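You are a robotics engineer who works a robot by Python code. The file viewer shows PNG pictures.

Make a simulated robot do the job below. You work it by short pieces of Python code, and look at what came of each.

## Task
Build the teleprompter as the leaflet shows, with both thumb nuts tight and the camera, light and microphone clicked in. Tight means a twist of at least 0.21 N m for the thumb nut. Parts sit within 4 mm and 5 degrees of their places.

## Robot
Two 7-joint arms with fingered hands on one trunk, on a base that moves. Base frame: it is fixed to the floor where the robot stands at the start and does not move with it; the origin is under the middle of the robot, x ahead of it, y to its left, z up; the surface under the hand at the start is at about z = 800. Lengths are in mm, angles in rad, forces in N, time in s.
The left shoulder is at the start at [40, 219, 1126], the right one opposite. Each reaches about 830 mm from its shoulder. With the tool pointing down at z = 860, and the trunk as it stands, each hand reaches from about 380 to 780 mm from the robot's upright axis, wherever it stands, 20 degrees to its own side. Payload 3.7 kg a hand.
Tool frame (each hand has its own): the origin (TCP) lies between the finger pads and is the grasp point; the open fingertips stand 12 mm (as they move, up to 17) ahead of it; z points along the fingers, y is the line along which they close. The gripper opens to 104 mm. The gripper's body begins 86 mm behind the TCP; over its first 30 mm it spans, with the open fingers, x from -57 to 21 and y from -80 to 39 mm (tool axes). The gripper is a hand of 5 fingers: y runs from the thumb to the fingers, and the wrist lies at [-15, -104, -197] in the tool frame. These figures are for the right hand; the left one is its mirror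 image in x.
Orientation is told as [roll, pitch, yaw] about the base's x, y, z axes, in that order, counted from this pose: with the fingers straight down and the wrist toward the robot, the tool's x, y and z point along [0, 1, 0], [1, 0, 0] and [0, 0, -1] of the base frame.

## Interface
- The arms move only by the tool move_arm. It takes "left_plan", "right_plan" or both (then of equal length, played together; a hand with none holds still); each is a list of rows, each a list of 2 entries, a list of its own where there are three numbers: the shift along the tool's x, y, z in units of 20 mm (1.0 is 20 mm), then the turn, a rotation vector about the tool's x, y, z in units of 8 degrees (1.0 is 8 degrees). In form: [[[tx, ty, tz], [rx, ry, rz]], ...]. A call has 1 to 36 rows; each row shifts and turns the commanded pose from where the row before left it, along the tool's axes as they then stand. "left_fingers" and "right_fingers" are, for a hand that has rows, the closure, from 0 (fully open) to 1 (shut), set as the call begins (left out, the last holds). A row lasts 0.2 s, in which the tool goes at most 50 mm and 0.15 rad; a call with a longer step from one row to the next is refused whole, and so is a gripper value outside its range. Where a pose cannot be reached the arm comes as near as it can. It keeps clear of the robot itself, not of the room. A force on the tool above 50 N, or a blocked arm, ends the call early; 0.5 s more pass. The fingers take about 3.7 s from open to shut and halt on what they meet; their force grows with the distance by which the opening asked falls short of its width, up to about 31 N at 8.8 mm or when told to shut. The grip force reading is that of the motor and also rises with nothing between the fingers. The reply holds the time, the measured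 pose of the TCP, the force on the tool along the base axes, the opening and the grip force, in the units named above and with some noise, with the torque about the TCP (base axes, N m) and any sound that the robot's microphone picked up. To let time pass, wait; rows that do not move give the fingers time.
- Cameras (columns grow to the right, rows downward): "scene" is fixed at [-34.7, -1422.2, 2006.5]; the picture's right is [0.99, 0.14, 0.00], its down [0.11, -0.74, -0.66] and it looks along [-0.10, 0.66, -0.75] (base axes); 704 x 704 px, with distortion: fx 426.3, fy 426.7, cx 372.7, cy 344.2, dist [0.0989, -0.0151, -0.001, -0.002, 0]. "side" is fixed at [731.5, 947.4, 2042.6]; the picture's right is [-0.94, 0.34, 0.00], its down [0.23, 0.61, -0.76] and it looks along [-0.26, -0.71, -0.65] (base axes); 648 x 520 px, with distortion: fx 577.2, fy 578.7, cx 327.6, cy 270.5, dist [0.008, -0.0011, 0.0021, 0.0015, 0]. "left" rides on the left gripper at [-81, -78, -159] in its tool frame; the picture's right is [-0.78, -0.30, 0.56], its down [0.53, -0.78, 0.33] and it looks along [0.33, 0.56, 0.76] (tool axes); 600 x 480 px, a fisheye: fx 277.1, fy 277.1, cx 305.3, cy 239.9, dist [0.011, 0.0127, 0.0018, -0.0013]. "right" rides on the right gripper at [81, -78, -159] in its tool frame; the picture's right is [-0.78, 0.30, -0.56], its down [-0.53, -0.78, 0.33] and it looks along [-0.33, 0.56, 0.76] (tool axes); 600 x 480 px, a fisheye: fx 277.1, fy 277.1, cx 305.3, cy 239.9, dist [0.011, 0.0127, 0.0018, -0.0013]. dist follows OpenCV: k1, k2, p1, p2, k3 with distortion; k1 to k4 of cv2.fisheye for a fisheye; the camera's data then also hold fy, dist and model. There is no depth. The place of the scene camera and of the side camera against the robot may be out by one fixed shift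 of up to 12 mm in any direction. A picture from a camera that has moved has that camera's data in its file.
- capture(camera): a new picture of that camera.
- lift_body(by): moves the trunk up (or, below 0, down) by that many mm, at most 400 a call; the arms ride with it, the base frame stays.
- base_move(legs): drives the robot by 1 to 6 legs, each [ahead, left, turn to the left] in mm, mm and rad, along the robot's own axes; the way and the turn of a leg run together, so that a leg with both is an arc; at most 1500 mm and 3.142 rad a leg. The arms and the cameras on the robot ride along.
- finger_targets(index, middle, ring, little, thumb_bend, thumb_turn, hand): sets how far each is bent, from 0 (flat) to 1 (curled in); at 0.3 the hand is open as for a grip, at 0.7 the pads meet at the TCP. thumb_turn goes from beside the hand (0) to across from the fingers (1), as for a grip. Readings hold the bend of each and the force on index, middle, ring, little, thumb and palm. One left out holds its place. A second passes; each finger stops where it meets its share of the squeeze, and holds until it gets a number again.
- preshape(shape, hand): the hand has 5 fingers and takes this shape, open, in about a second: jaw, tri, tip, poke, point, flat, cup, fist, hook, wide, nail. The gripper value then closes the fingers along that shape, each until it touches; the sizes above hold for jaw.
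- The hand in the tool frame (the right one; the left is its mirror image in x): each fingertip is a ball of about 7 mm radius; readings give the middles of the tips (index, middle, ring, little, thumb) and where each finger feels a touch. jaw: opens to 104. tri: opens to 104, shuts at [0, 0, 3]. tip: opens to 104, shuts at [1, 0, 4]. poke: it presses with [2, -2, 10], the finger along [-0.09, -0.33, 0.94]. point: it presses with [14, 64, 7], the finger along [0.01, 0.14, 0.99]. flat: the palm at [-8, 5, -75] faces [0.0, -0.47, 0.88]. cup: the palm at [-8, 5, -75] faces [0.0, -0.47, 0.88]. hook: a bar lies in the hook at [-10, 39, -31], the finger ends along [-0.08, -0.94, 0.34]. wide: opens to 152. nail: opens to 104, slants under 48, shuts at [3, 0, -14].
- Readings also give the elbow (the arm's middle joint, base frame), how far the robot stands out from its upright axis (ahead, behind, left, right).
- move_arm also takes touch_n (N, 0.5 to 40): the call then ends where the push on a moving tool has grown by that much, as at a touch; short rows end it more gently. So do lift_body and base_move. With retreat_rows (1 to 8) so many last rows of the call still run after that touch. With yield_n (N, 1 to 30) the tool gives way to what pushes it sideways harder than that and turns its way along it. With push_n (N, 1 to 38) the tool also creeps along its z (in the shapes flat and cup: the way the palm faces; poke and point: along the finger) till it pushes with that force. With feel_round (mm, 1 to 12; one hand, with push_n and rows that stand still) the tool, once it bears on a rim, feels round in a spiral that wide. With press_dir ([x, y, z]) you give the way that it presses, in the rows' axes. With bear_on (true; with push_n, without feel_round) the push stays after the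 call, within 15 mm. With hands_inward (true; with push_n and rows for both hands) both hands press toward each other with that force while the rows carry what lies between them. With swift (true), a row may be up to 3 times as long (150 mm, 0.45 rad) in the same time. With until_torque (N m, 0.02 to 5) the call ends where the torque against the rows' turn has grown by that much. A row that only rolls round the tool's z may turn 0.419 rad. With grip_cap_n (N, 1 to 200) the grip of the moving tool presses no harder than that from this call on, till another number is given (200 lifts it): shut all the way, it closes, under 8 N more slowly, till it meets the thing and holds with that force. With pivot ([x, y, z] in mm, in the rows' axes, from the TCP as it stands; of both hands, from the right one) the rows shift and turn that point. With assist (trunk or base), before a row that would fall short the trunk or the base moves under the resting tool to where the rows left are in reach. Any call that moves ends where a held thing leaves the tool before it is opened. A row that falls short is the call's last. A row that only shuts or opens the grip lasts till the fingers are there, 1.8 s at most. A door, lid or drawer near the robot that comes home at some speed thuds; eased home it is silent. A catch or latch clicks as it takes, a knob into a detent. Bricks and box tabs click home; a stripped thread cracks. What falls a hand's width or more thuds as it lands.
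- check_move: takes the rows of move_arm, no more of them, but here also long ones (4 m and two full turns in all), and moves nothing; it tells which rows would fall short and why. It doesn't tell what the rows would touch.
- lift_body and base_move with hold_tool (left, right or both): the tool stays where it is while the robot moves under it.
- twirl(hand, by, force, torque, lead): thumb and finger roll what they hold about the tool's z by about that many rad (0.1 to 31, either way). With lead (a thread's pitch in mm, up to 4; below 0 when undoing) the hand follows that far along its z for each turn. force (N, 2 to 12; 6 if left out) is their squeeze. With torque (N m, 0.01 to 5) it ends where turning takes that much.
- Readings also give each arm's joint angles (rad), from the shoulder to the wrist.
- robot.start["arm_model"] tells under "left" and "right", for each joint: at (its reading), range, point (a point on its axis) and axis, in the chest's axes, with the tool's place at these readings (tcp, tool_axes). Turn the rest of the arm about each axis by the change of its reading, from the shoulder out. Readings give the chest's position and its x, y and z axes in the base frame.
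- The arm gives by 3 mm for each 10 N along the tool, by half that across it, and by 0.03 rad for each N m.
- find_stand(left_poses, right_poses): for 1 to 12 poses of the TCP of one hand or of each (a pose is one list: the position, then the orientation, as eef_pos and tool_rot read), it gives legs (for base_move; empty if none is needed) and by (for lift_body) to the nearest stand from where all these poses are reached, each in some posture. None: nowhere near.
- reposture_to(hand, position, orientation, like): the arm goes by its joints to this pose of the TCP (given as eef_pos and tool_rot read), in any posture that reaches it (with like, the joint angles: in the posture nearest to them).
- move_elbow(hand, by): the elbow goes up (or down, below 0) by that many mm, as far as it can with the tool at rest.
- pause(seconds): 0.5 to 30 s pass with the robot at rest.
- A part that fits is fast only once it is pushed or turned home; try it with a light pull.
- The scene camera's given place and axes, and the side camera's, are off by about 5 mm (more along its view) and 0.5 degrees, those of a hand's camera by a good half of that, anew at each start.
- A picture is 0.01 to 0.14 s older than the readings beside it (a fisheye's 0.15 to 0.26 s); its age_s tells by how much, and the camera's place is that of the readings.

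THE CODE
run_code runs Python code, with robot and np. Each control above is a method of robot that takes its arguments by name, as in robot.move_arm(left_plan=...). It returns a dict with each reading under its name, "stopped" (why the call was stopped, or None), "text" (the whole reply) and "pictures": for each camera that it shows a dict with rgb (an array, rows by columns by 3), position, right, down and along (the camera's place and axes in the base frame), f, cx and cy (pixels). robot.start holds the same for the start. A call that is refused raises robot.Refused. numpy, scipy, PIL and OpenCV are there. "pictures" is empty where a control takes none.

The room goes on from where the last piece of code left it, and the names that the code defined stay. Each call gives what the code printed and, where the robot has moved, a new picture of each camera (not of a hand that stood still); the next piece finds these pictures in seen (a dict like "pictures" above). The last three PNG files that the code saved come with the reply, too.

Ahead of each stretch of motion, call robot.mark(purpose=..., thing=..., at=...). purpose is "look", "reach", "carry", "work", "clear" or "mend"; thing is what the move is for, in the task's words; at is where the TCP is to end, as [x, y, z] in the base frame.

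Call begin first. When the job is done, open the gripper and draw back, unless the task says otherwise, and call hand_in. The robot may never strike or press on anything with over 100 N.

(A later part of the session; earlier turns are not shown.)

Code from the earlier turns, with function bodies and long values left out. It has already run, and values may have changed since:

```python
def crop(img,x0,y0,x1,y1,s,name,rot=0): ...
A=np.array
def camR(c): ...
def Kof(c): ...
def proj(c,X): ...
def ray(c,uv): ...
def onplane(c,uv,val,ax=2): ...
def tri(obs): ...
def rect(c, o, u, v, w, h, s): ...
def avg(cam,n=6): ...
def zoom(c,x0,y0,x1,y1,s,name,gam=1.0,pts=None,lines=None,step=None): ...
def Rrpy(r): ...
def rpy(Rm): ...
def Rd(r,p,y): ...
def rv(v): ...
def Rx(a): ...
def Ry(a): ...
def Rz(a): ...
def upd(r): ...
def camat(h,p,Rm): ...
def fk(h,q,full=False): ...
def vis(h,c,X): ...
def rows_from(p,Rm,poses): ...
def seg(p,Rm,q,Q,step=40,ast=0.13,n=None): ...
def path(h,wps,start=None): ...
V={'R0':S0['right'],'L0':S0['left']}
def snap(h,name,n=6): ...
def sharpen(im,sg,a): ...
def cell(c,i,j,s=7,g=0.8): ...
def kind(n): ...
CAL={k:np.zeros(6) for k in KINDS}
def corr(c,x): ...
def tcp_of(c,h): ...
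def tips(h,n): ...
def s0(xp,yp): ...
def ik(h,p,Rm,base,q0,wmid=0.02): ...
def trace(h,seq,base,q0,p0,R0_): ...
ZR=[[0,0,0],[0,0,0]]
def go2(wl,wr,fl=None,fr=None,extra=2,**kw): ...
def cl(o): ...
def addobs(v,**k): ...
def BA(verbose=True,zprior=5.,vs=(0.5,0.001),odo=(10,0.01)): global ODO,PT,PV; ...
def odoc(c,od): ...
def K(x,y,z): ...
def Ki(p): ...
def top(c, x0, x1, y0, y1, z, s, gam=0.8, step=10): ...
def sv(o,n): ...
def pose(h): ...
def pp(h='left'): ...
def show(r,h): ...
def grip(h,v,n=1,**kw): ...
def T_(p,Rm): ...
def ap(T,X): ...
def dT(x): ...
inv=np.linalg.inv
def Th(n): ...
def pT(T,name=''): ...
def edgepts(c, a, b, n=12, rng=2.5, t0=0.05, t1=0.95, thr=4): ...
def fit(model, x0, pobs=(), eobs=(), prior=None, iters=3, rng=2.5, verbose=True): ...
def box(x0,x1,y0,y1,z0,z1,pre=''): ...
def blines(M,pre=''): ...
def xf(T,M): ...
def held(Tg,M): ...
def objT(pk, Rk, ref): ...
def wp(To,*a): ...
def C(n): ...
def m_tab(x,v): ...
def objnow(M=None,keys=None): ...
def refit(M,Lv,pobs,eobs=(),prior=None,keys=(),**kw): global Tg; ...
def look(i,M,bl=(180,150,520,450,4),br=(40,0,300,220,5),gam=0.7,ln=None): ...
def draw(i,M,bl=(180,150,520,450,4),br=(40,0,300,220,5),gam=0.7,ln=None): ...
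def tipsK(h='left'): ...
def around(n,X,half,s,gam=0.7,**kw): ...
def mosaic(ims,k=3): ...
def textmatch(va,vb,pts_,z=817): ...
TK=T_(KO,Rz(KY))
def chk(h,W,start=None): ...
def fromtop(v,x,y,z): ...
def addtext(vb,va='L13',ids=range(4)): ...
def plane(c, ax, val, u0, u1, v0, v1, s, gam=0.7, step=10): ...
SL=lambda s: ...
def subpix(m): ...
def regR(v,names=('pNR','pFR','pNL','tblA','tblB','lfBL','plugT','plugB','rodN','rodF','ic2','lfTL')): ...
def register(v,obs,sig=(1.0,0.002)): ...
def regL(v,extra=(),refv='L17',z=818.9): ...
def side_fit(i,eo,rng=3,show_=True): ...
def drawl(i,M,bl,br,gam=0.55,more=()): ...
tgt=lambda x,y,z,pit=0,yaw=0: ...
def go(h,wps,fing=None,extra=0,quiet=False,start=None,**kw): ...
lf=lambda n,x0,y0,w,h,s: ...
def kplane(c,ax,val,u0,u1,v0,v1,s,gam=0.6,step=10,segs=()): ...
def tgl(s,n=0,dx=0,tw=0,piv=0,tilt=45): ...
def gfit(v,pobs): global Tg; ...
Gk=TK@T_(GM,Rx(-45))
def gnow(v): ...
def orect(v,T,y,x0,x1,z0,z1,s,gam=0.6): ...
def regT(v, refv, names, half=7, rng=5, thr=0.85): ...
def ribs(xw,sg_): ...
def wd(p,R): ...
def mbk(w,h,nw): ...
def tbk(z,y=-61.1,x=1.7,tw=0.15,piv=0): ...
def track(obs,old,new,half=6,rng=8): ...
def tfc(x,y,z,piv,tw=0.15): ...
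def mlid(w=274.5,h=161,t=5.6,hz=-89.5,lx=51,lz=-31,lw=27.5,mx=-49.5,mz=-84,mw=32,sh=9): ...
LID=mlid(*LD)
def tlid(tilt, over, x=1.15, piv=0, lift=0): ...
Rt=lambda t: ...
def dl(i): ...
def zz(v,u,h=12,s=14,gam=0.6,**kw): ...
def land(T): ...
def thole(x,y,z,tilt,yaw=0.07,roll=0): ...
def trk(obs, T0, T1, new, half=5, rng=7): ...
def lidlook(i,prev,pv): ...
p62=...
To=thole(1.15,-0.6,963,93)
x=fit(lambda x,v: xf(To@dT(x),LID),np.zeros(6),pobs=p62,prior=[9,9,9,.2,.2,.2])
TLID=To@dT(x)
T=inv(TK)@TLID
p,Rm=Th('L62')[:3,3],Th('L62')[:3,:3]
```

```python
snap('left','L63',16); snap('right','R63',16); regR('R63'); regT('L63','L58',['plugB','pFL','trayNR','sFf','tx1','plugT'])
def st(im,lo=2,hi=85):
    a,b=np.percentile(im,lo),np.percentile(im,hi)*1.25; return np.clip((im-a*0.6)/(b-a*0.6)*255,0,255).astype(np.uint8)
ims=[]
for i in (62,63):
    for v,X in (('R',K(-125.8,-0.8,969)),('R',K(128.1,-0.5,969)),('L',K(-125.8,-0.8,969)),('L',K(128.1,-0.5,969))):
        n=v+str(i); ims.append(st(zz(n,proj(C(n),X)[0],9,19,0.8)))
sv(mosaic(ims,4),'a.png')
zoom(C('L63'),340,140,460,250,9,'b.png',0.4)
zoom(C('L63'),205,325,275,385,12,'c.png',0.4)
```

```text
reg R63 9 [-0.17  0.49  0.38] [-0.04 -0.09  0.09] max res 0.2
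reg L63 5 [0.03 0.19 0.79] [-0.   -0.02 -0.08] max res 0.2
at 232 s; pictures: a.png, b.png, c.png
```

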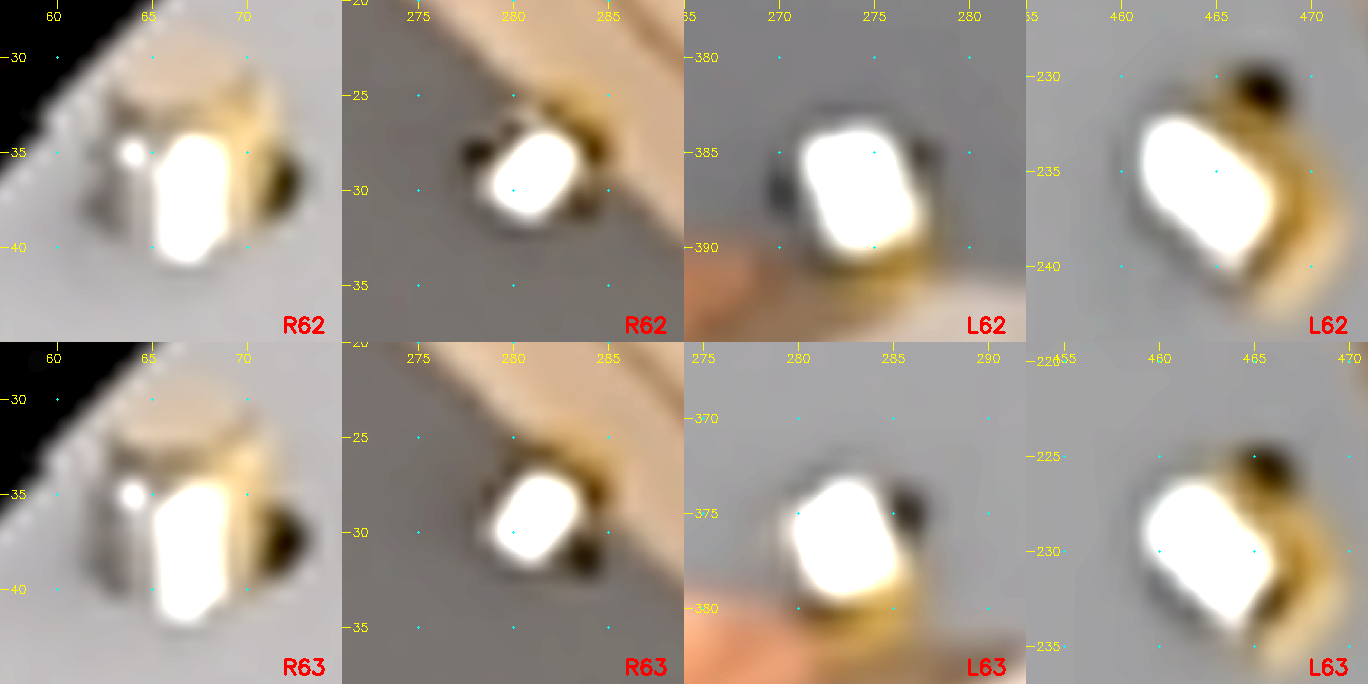

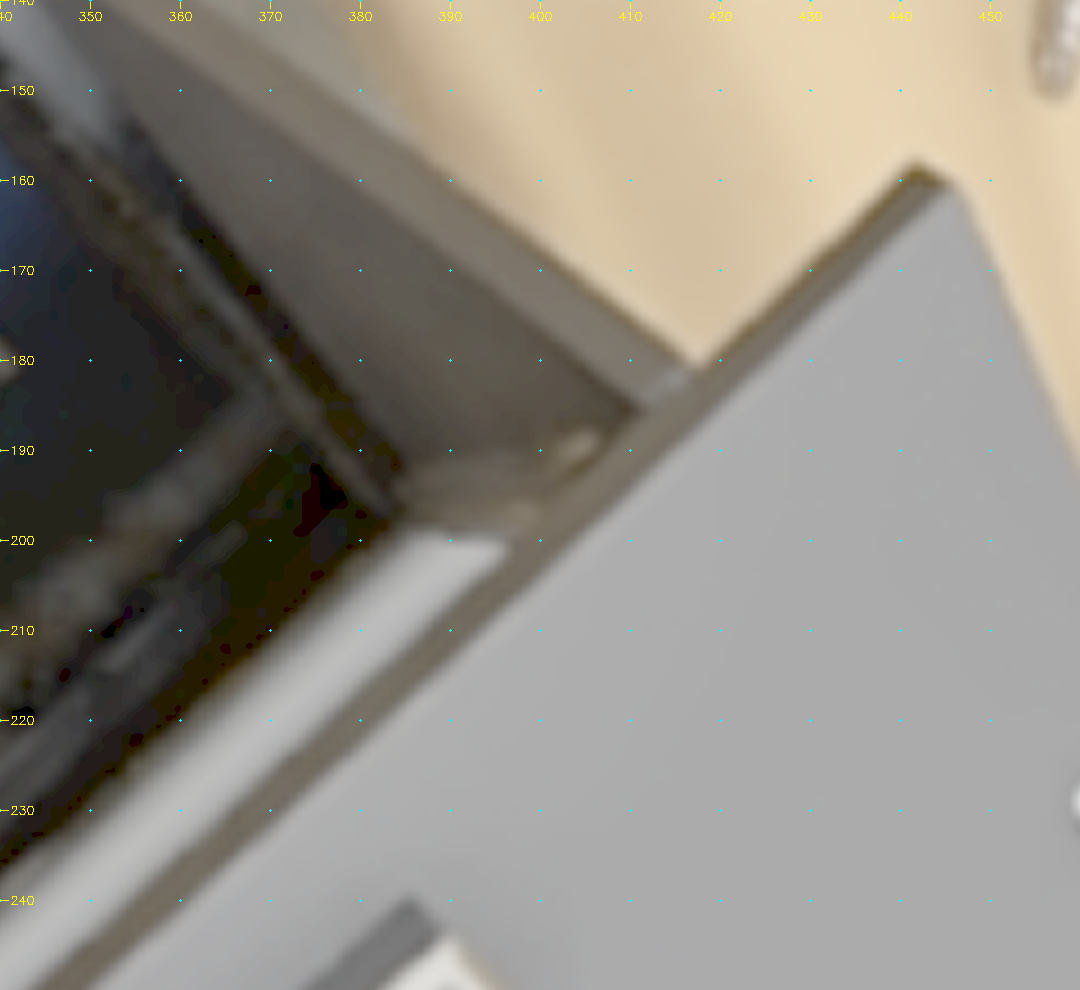

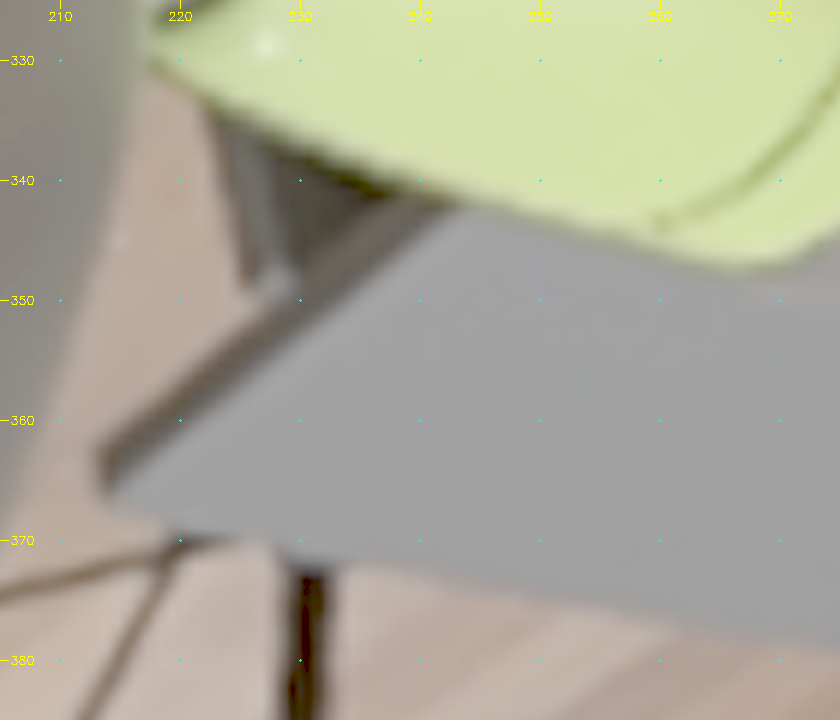

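```python
for n in ('L58','L63'): print(n,proj(C(n),ap(Gk,A([104.3,2.5,9.5]))),proj(C(n),ap(Gk,A([104.3,-2.5,9.5]))))
p,Rm=Th('L63')[:3,3],Th('L63')[:3,:3]; Rn=Rd(0,0,20)
W=[(p+[0,18,14],Rx(8)@Rm,12,0.1),(K(1,70,1015),Rx(-25)@Rd(0,0,45),20,0.14),(K(1,5,1000),Rn,18,0.14),(K(1,5,987),Rn,7)]
if chk('left',W):
    robot.mark(purpose='mend',thing='lid',at=K(1,5,972).round().tolist())
    r=go('left',W,start='L63')
    r=go('left',[(K(1,5,974),Rn,2)],start='cmd',touch_n=2)
    tipsK(); snap('left','L64'); snap('right','R64')
    p,Rm=pose('left'); rows=[ZR]*3+rows_from(p,Rm,[(p+A([-0.45,0.45,0])*(i+1),Rm) for i in range(9)])+[ZR]*3
    r=upd(robot.move_arm(left_plan=rows,push_n=6)); show(r,'left')
    snap('left','L65'); snap('right','R65')
    zoom(C('R65'),20,0,360,160,4,'b.png',0.55)
```

```text
L58 [[364.85 154.87]] [[369.21 159.13]]
L63 [[410.91 192.09]] [[415.04 196.75]]
every row is in reach

t 235.6 stop None | pos [ 555.4 -323.6  987.8] rpy [-0.06  0.46 20.05] F [-0.8  0.2  0.8] T [ 0.    0.   -0.02] open 14.1 grip 0.2 ff [0. 0. 0. 0. 0. 0.]
t 237.3 stop stopped in row 6 (left hand): the force on the tool changed by as much as was asked; the commanded pose now lies on the row's line, as far along as the tool got | pos [ 556.3 -323.8  980.2] rpy [-0.17  0.52 20.05] F [-0.8 -0.2 -0.4] T [-0.01  0.03 -0.01] open 14.0 grip 0.0 ff [0.  0.1 0.1 0.  0.7 0. ]
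    left_touch: [-, -, -, -, [-2.7, -18.2, 12.4]]
    stopped in row 6 (left hand): the force on the tool changed by as much as was asked; the commanded pose now lies on the row's line, as far along as the tool got
tips(kit) [[17.4, 2.6, 977.3], [12.7, 18.9, 977.7], [7.4, 33.8, 981.0], [3.3, 49.3, 993.1], [-11.7, -1.6, 978.2]]
t 240.8 stop None | pos [ 551.8 -319.8  973.8] rpy [-0.29  0.46 20.11] F [-0.02 -0.73  6.32] T [-0.01 -0.09 -0.03] open 14.0 grip 0.0 ff [6.3 0.  0.  0.  0.2 0. ]
    left_touch: [[-9.2, 13.4, 11.9], -, -, -, [-3.4, -17.7, 11.9]]
at 241 s; pictures: scene, left, side, b.png
```

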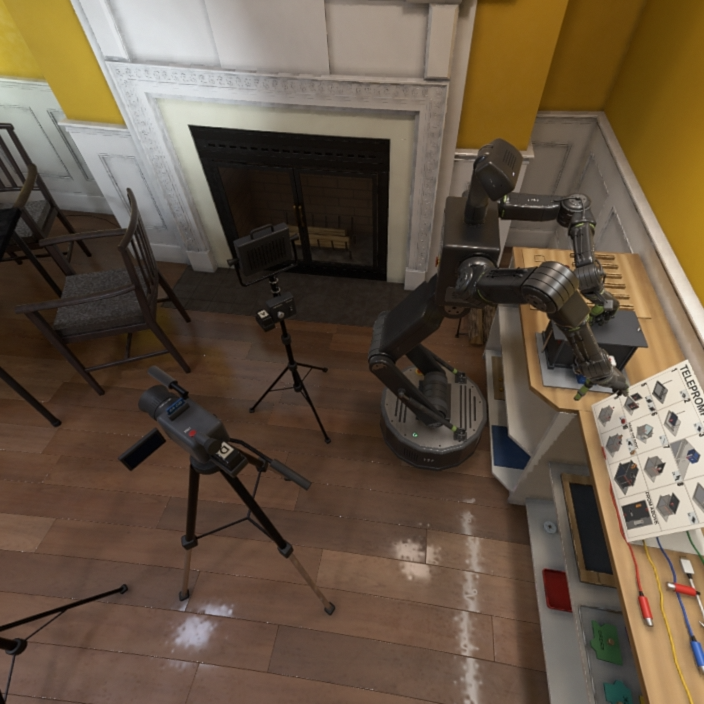

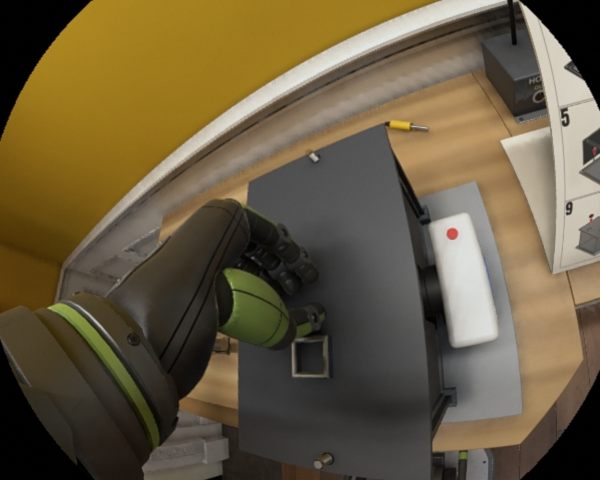

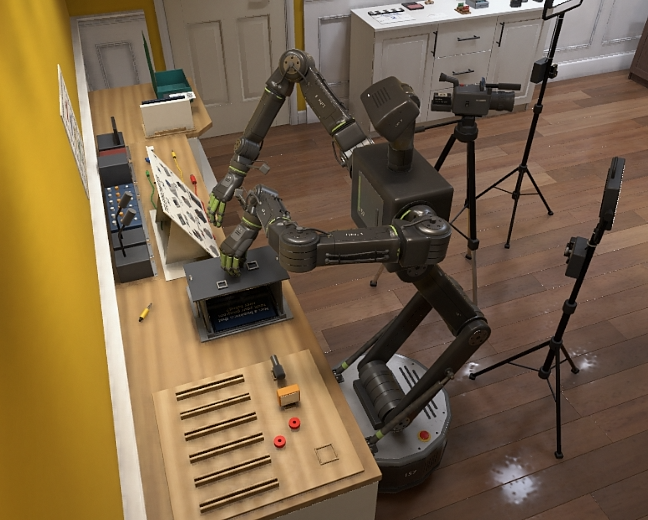

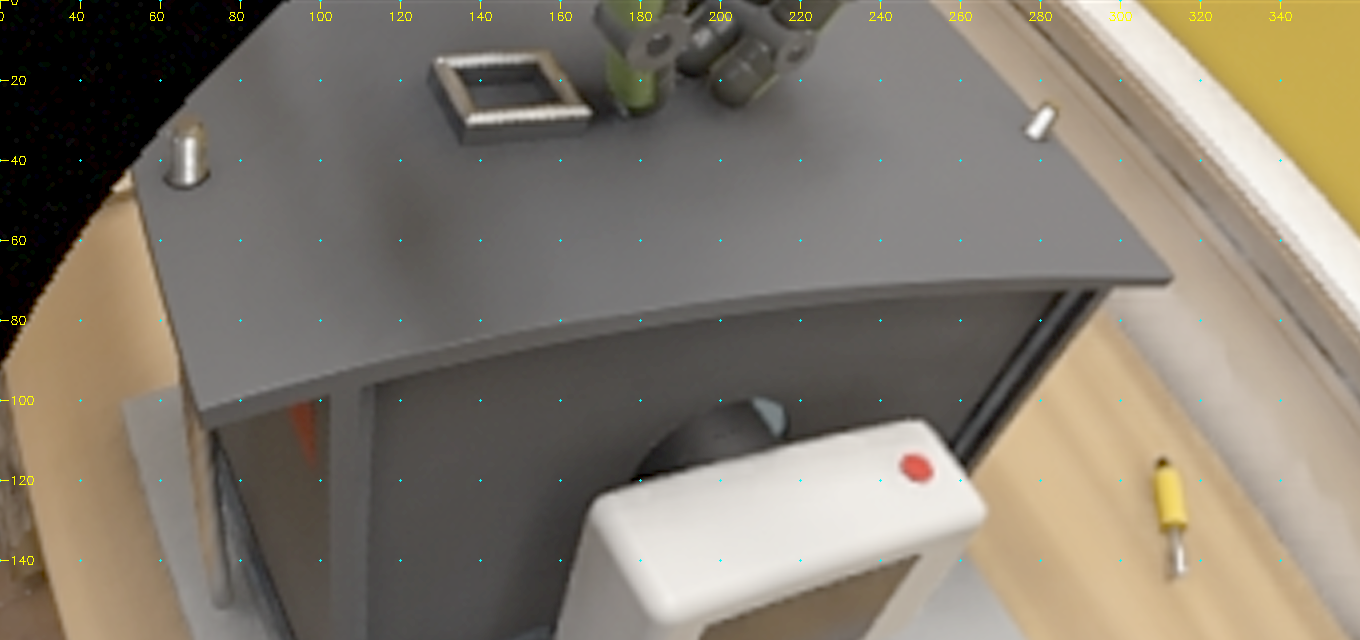

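```python
regR('R65'); regT('L65','L35',['plugB','plugT','pFR','pNR','tblA','tblB','dot','lfBL'])
zoom(C('L65'),225,110,535,480,3.6,'a.png',0.55)
ims=[]
for n in ['L36','L43','L45','L55','L39','L41']:
    for k in ('nut1','nut2'): ims.append(around(n,PT[k]-[0,0,6],24,7,0.7,pts=A([PT[k]])))
sv(mosaic(ims,4),'b.png')
```

```text
reg R65 9 [-0.23  0.38  0.2 ] [-0.04 -0.08  0.07] max res 0.3
reg L65 2 [ 1.02 -0.58 -0.4 ] [-0.09  0.05  0.37] max res 0.4
at 241 s; pictures: a.png, b.png
```

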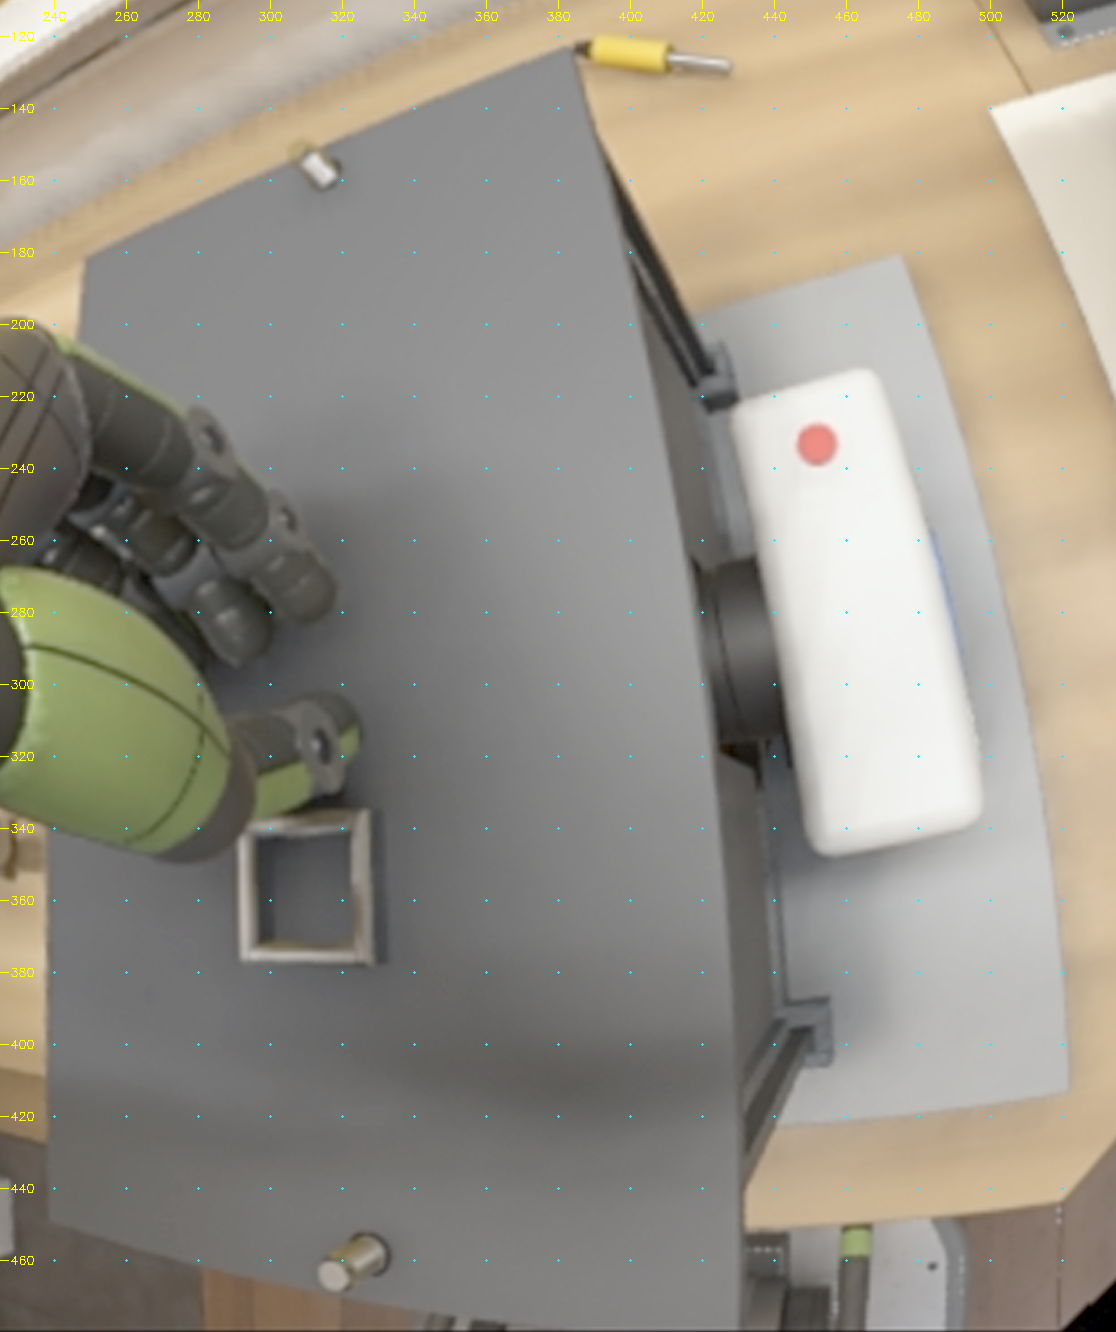

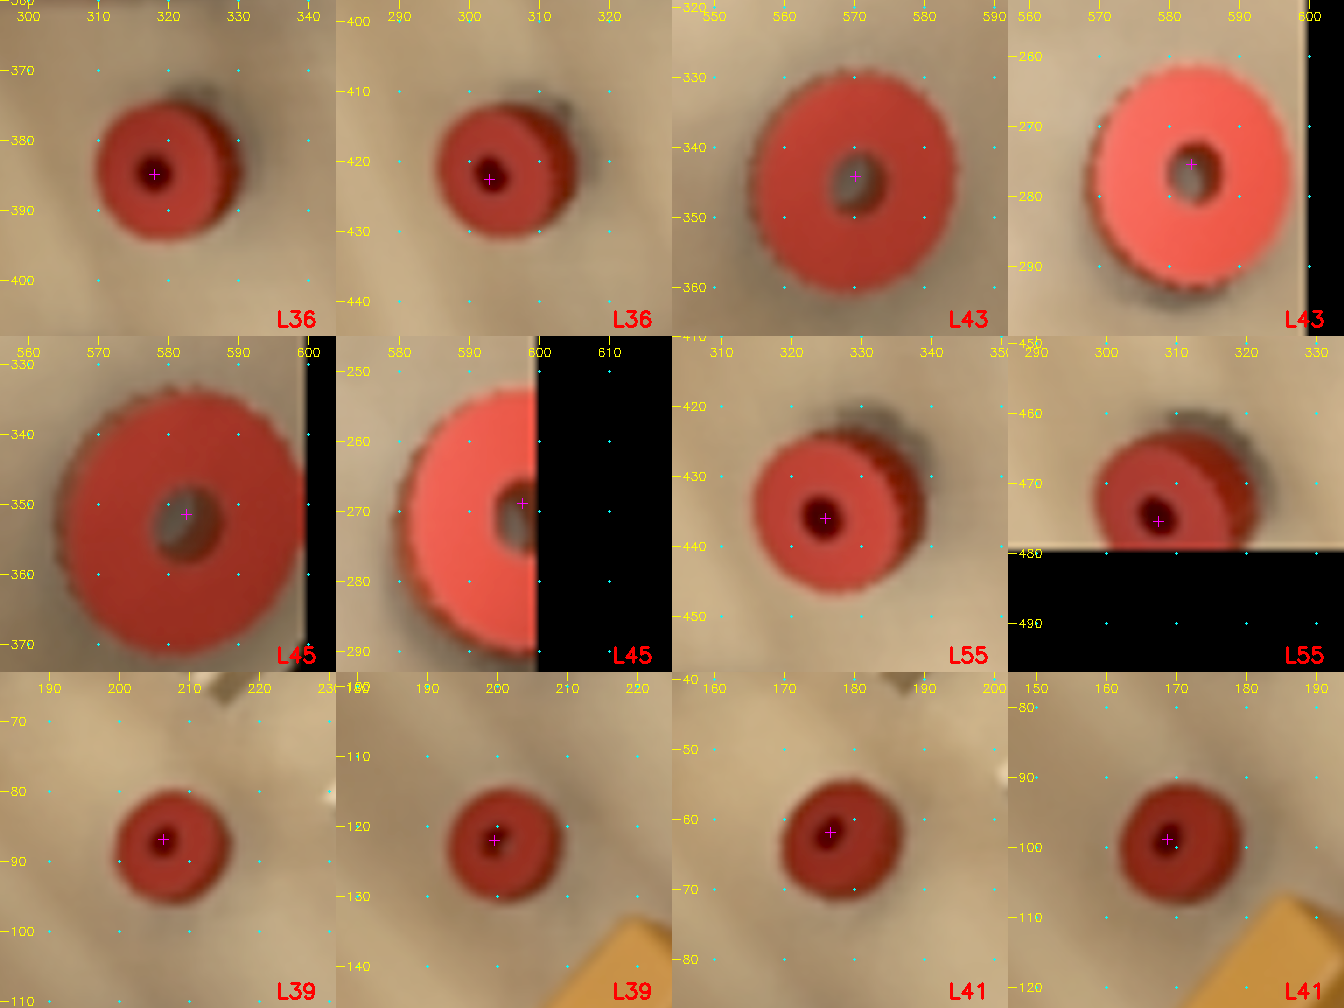

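```python
register('L65',[('plugT',(428,128.7)),('pFR',(475.5,180.3)),('pNR',(522,413.7)),('tblA',(520,444)),('dot',(451.8,233.2)),('rodN',(317.7,464.3)),('rodF',(309.7,151.5))],sig=(1.5,0.002))
p65=[('L65',k,u) for k,u in {'+-+':(248.7,182),'+--':(384,122),'--+':(238.3,449),'m+--':(327.7,335),'m---':(329,378),'m--+':(291.5,377)}.items()]
p65+=[('R65',k,u) for k,u in {'---':(70.3,103),'-+-':(70.5,108),'+--':(313.3,69.3),'++-':(311.3,71.5),'m-+-':(135.5,36.5),'m++-':(165.5,33.3)}.items()]
To=thole(1.15,-0.6,955,90)
x=fit(lambda x,v: xf(To@dT(x),LID),np.zeros(6),pobs=p65,prior=[9,9,9,.2,.2,.2]); TLID=To@dT(x); T=inv(TK)@TLID; pT(T,'lid')
print({k:ap(T,LID[k]).round(1).tolist() for k in ['-+-','++-','-++','+++','hN','hF']})
for k,ob in (('nut1',[('L36',(318,384.6)),('L43',(570.4,345.4)),('L45',(582.8,353)),('L55',(324.6,436)),('L39',(206.3,87.2)),('L41',(176.5,62.1))]),('nut2',[('L36',(303.1,422)),('L43',(583.7,276.8)),('L55',(307.4,474.8)),('L39',(199.7,122.3)),('L41',(168.9,99.3))])):
    X,e=tri([(C(v),u) for v,u in ob]); print(k,X,e,PT[k]); PT[k]=X
ims=[]
for k in ('nut1','nut2'):
    X=PT[k]; ims+=[plane(C('L43'),2,X[2],X[0]-20,X[0]+20,X[1]-20,X[1]+20,8,0.7,5)[:318,:318]]
    ims+=[plane(C('L0'),0,X[0],X[1]-20,X[1]+20,795,835,8,0.7,5)[:318,:318],plane(C('L57'),1,X[1],X[0]-20,X[0]+20,795,835,8,0.7,5)[:318,:318],plane(C('L28'),1,X[1],X[0]-20,X[0]+20,795,835,8,0.7,5)[:318,:318]]
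ims+=[around(n,PT['nut2']-[0,0,6],20,8,0.7)[:318,:318] for n in ('L2','L13','L14','L18')]
sv(mosaic(ims,4),'a.png')
```

```text
reg L65 7 [ 0.1  -0.58 -0.53] [ 0.02 -0.1   0.07] max res 1.0
pt res [1.7, 1.6, 1.3, 1.6, 1.5, 1.1, 1.9, 1.2, 0.4, 0.7, 2.0, 2.5]
sd [0.172, 0.359, 0.196, 0.003, 0.001, 0.002]
lid [  1.49  89.47 958.23] xyz deg [-89.97  -0.22  -0.19]
{'-+-': [-136.6, -71.3, 954.8], '++-': [138.5, -72.3, 955.9], '-++': [-136.0, 89.9, 954.9], '+++': [139.0, 89.0, 955.9], 'hN': [-125.8, 0.0, 960.5], 'hF': [128.2, -0.8, 961.5]}
nut1 [574.72 170.12 821.43] [0.1, 0.9, 1.3, 0.4, 0.4, 0.3] [574.77 169.63 821.78]
nut2 [524.79 132.74 820.86] [0.0, 1.1, 0.4, 0.2, 0.2] [525.47 131.95 822.93]
at 241 s; pictures: a.png
```

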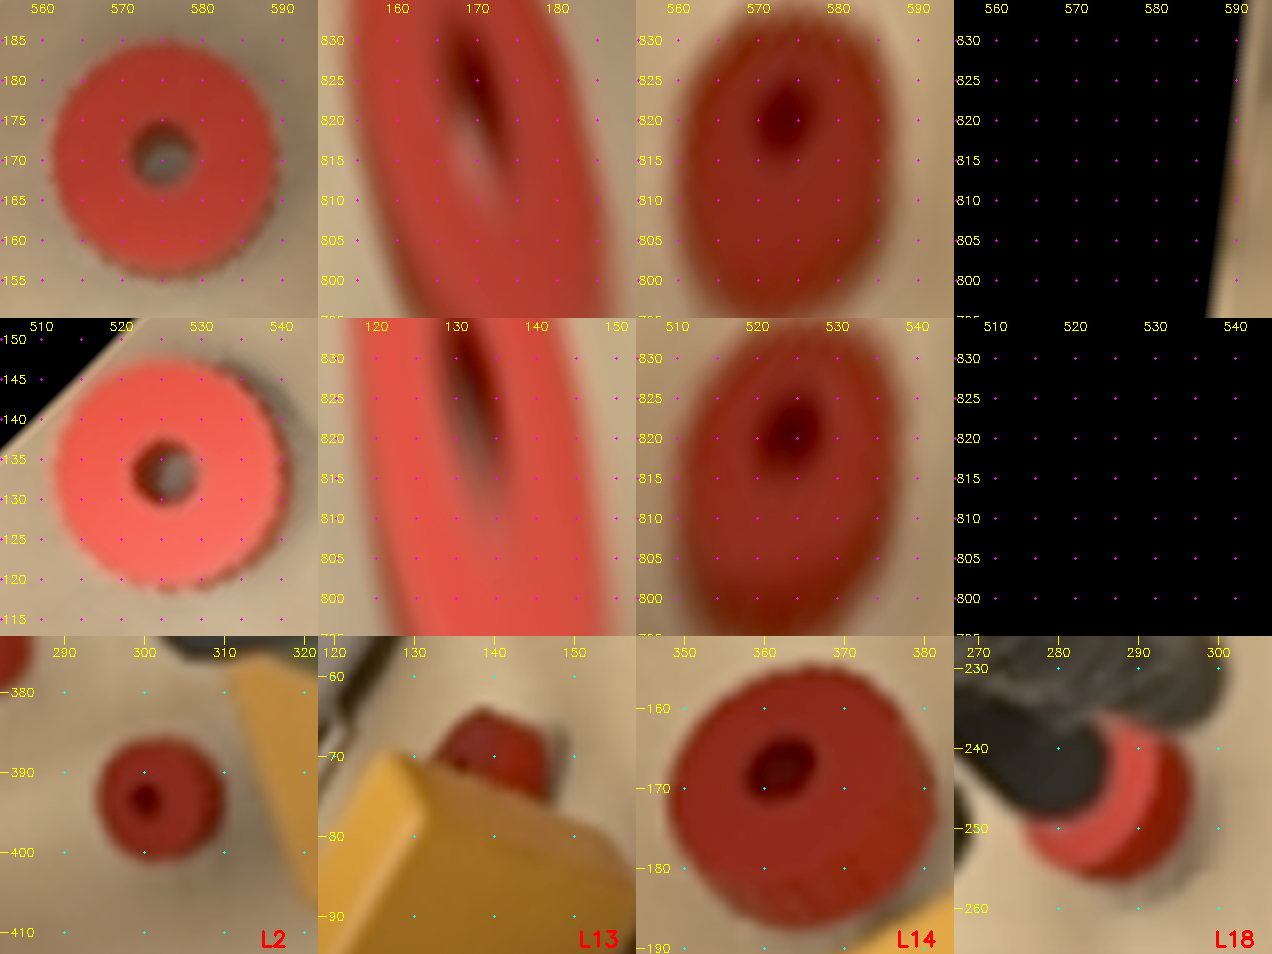

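```python
p,Rm=Th('L65')[:3,3],Th('L65')[:3,:3]
robot.mark(purpose='clear',thing='lid',at=(p+[0,15,35]).round().tolist())
r=go('left',[(p+[0,0,14],Rm,7),(p+[0,15,37],Rm,14)],start='L65')
N1=PT['nut1']; R0_=Rd(0,0,0)
robot.mark(purpose='reach',thing='thumb nut',at=[575,171,820])
r=upd(robot.preshape(shape='tip',hand='left')); print(A(r['left_fingertips']))
W=[(A([560,-180,1010.]),Rd(0,0,14),32),(A([574,150,880.]),R0_,42),(A([N1[0],N1[1]+1,848]),R0_,14)]
r=go('left',W,fing=cl(44),extra=3); print(A(r['left_fingertips']))
snap('left','L66')
def circ(c,r,n=24,Rm=np.eye(3)): 
    P=[A(c)+Rm@A([r*np.cos(t),r*np.sin(t),0]) for t in np.linspace(0,2*np.pi,n+1)]; return list(zip(P[:-1],P[1:]))
def nutl(X,h=14.5,Rm=np.eye(3)): return circ(X,14.25,24,Rm)+circ(X,4,12,Rm)+circ(X-Rm[:,2]*h,14.25,24,Rm)
sv(mosaic([around('L66',N1,50,6,0.7,lines=nutl(N1)),around('L66',PT['nut2'],50,6,0.7,lines=nutl(PT['nut2']))],2),'a.png')
```

```text
t 242.0 stop None | pos [ 552.  -304.1 1008.6] rpy [-0.29  0.57 20.11] F [-0.4 -0.1  0.1] T [ 0.01  0.   -0.01] open 15.3 grip 0.0 ff [0.1 0.1 0.1 0.  0.  0. ]
[[ -2.   58.1   2.3]
 [  8.   -4.  -44. ]
 [ 24.7  -7.6 -51.4]
 [ 35.8  -8.3 -56.3]
 [  0.4 -59.    1.4]]
t 247.6 stop None | pos [573.3 171.  847.1] rpy [0.17 0.11 0.17] F [ 0.06 -0.17 -0.38] T [ 0.01 -0.04  0.01] open 44.0 grip 0.1 ff [0.1 0.1 0.  0.  0.  0. ]
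[[  0.1  28.3   3.9]
 [  8.8  -3.4 -45.8]
 [ 25.6  -7.3 -54.5]
 [ 35.3  -7.3 -61.2]
 [  0.4 -30.7   2.7]]
at 248 s; pictures: scene, left, side, a.png
```

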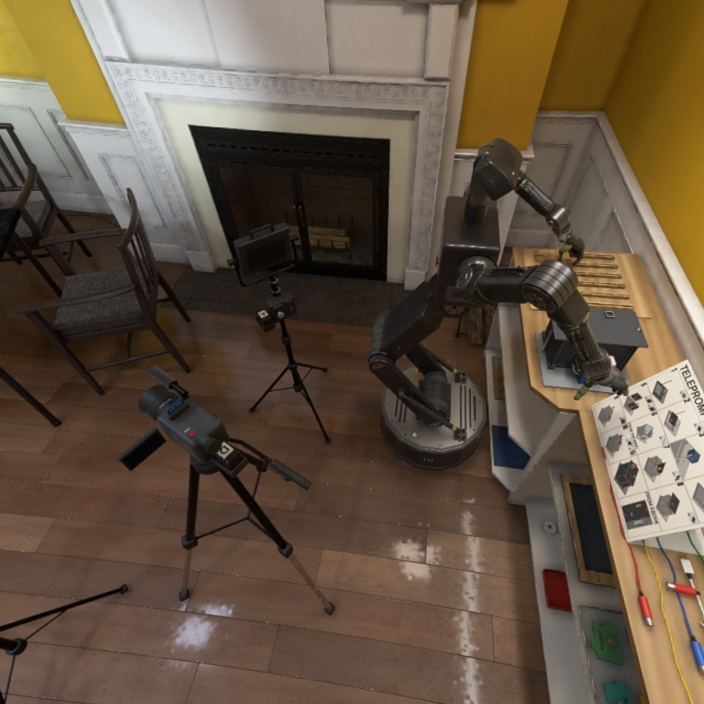

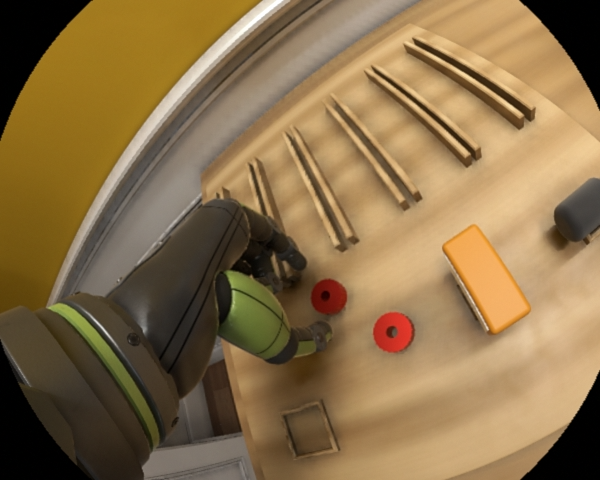

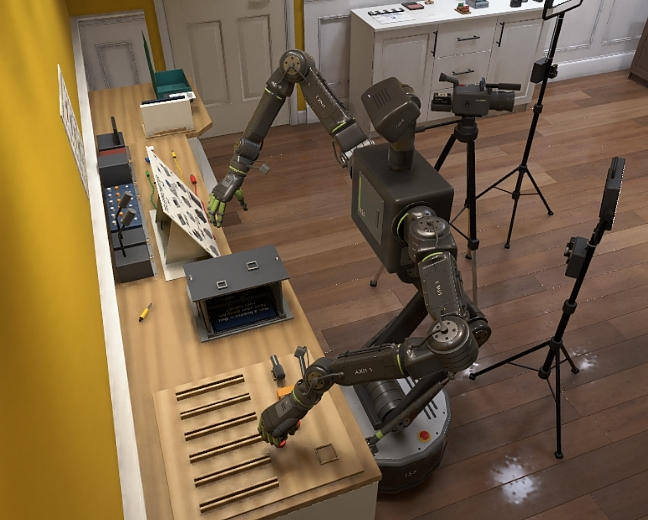

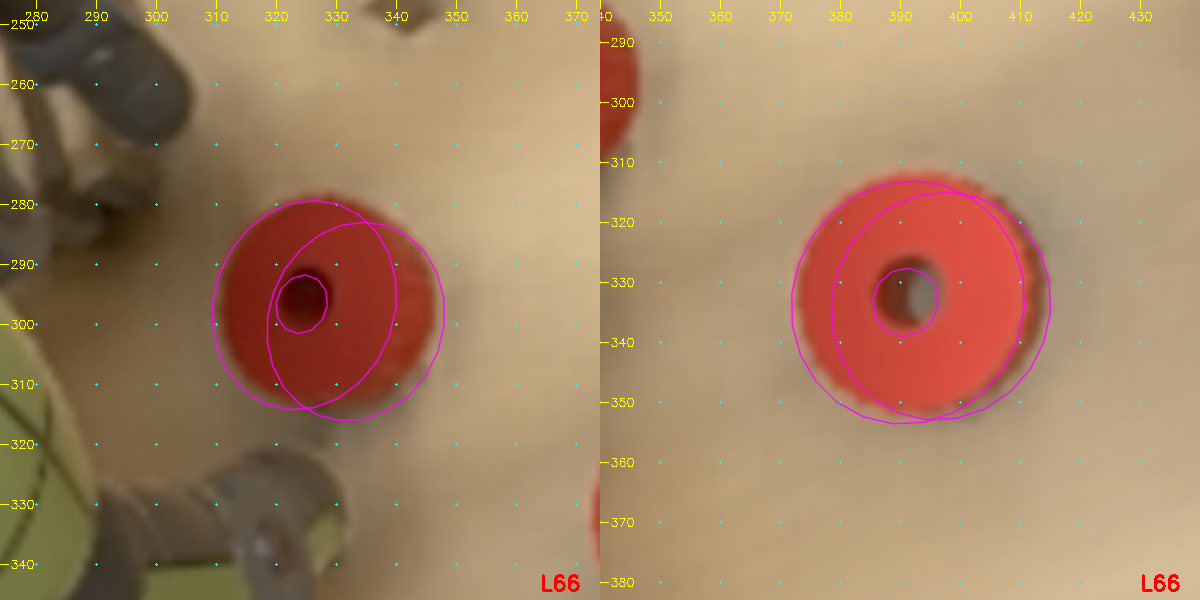

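```python
X=onplane(C('L66'),(325.3,295),821.2); print(X,onplane(C('L66'),(391.3,331.5),821.2))
r=go('left',[(A([X[0]+1.2,X[1]-0.2,820.3]),R0_,5)],extra=2,start='L66',touch_n=2.5)
snap('left','L67')
print(A(r['left_fingertips']))
sv(mosaic([around('L67',N1,50,6,0.7,lines=nutl(X,11),pts=A([ap(Th('L67'),A([0.2,-1.2,-1.]))]))],1),'a.png')
```

```text
[575.56 168.8  821.2 ] [525.72 131.83 821.2 ]
t 249.4 stop None | pos [577.5 167.1 819.9] rpy [-0.4   0.17  0.23] F [0.37 0.05 0.16] T [-0.01  0.01 -0.03] open 44.0 grip 0.0 ff [0.  0.  0.  0.1 0.1 0. ]
[[  0.1  28.3   3.9]
 [  8.8  -3.4 -45.8]
 [ 25.6  -7.3 -54.5]
 [ 35.3  -7.3 -61.2]
 [  0.4 -30.7   2.7]]
at 249 s; pictures: scene, left, side, a.png
```

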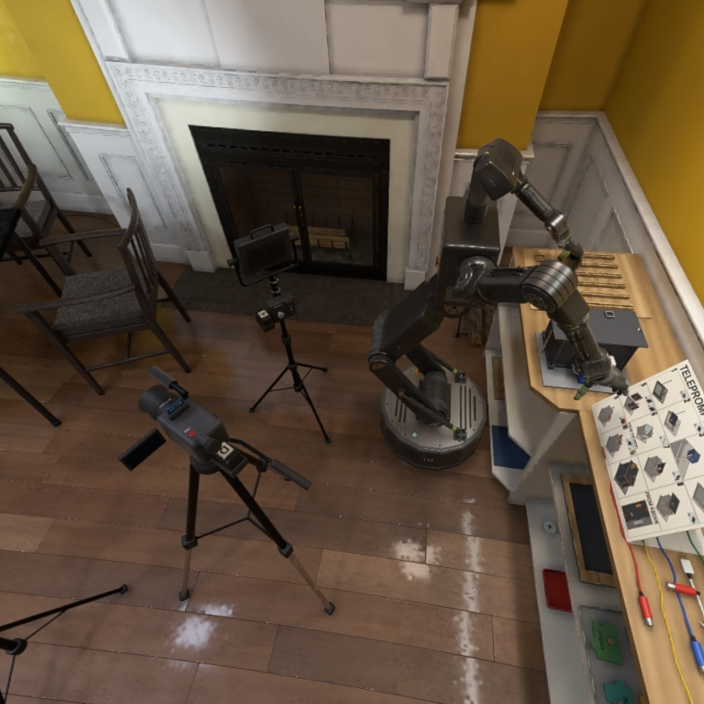

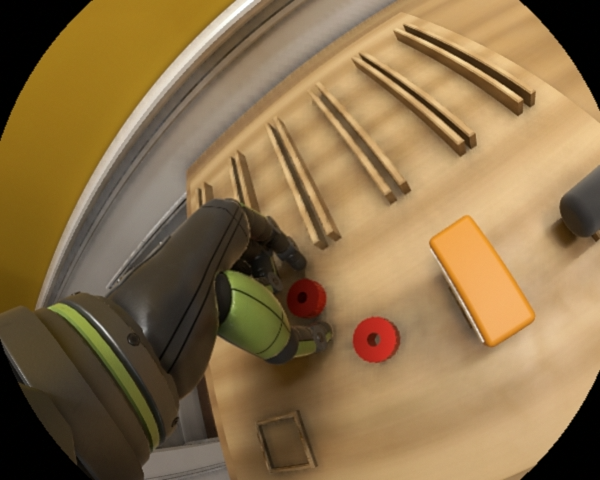

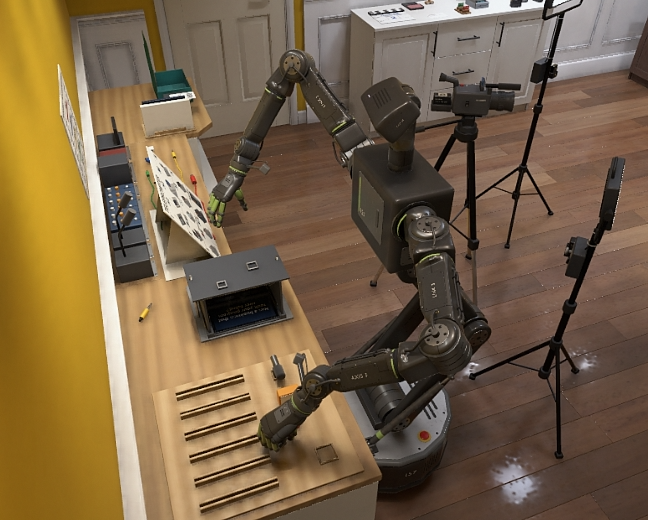

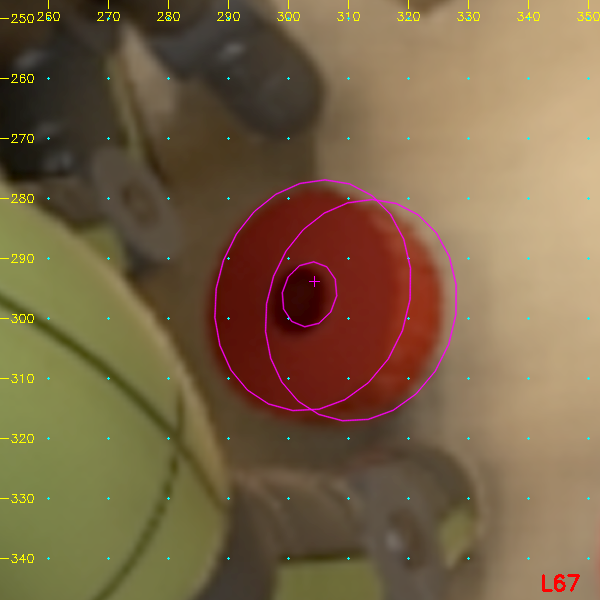

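```python
def intool(v,u,z):
    Ti=inv(Th(v)); c=corr(V[v],CAL[kind(v)]); o=ap(Ti,c['position']); d=Ti[:3,:3]@ray(c,u)[0]; return o+d*(z-o[2])/d[2]
e=intool('L67',(302,297.3),-1.3); print(e)
r=upd(robot.move_arm(left_plan=[[[float(e[0]-0.2)/20,float(e[1]+1.2)/20,0],[0,0,0]],ZR,ZR],left_fingers=1.0,grip_cap_n=14)); show(r,'left'); print(A(r['left_fingertips']))
snap('left','L68')
sv(mosaic([around('L68',N1,50,6,0.7)],1),'a.png')
```

```text
[ 2.75 -2.76 -1.3 ]
t 250.5 stop None | pos [576.6 170.5 820.4] rpy [-0.4   0.06  0.23] F [0.22 0.3  0.5 ] T [-0.01 -0.05  0.01] open 25.8 grip 0.0 ff [1.7 0.  0.  0.  0.4 0. ]
    left_touch: [[-2.3, 20.0, 11.1], -, -, -, [0.7, -14.8, 2.7]]
[[  0.4  19.2   3. ]
 [  8.8  -3.4 -45.8]
 [ 25.6  -7.3 -54.5]
 [ 35.3  -7.3 -61.2]
 [ -0.3 -20.7   2.5]]
at 250 s; pictures: scene, left, side, a.png
```

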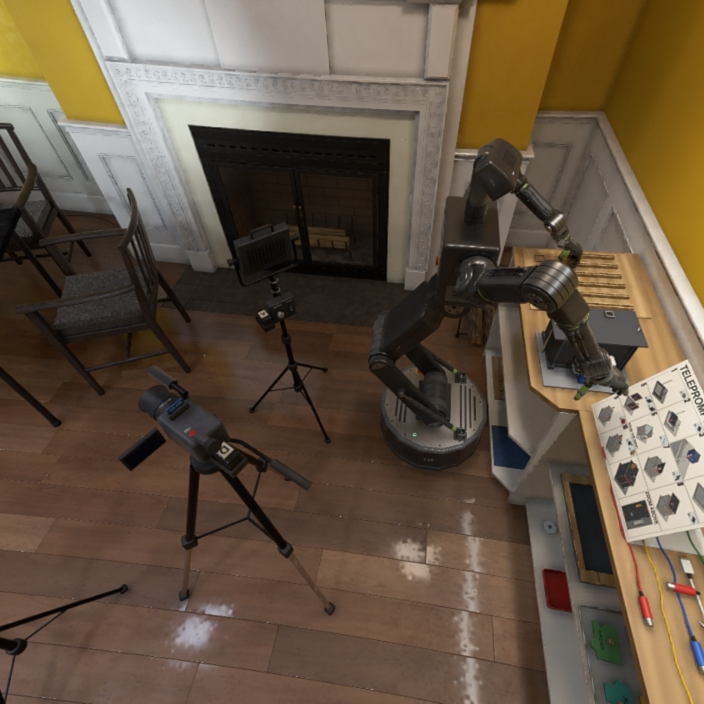

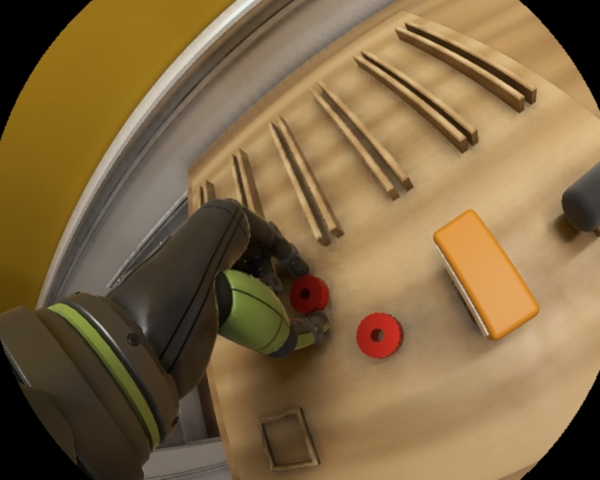

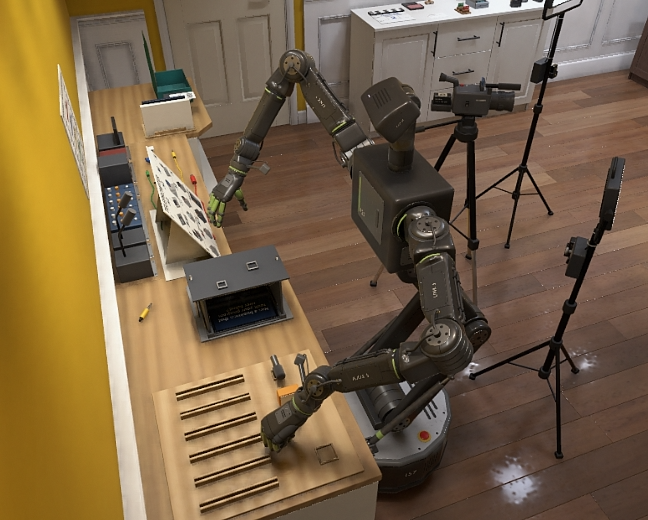

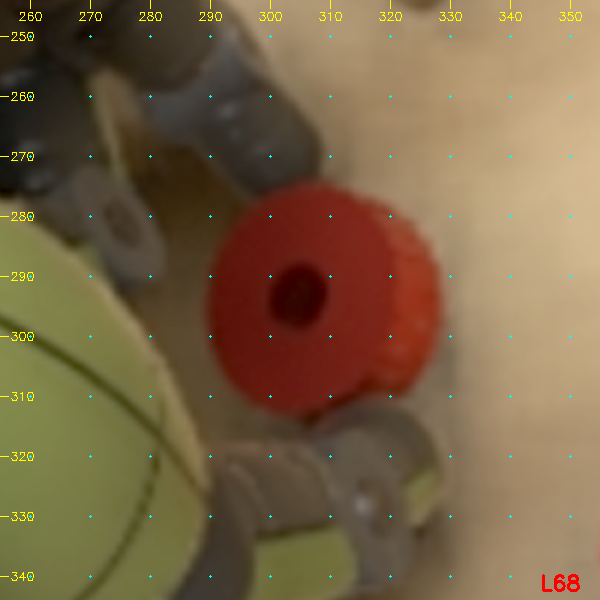

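```python
r=upd(robot.move_arm(left_plan=[ZR],left_fingers=1.0)); show(r,'left'); print(A(r['left_fingertips']))
snap('left','L69')
sv(mosaic([around('L69',N1,40,9,0.7)],1),'a.png')
```

```text
t 251.2 stop None | pos [576.3 170.7 819.9] rpy [-0.11  0.06  0.23] F [ 0.54 -0.02  0.75] T [ 0.01 -0.04 -0.01] open 23.4 grip 13.8 ff [12.5  0.   0.   0.  12.   0.1]
    left_touch: [[-0.9, 12.3, 3.6], -, -, -, [1.2, -15.0, 2.8]]
[[ -0.1  16.1   3.9]
 [  8.8  -2.6 -50. ]
 [ 24.8  -7.4 -58.5]
 [ 34.9  -6.9 -65. ]
 [  0.6 -20.4   2.6]]
at 251 s; pictures: scene, side, a.png
```

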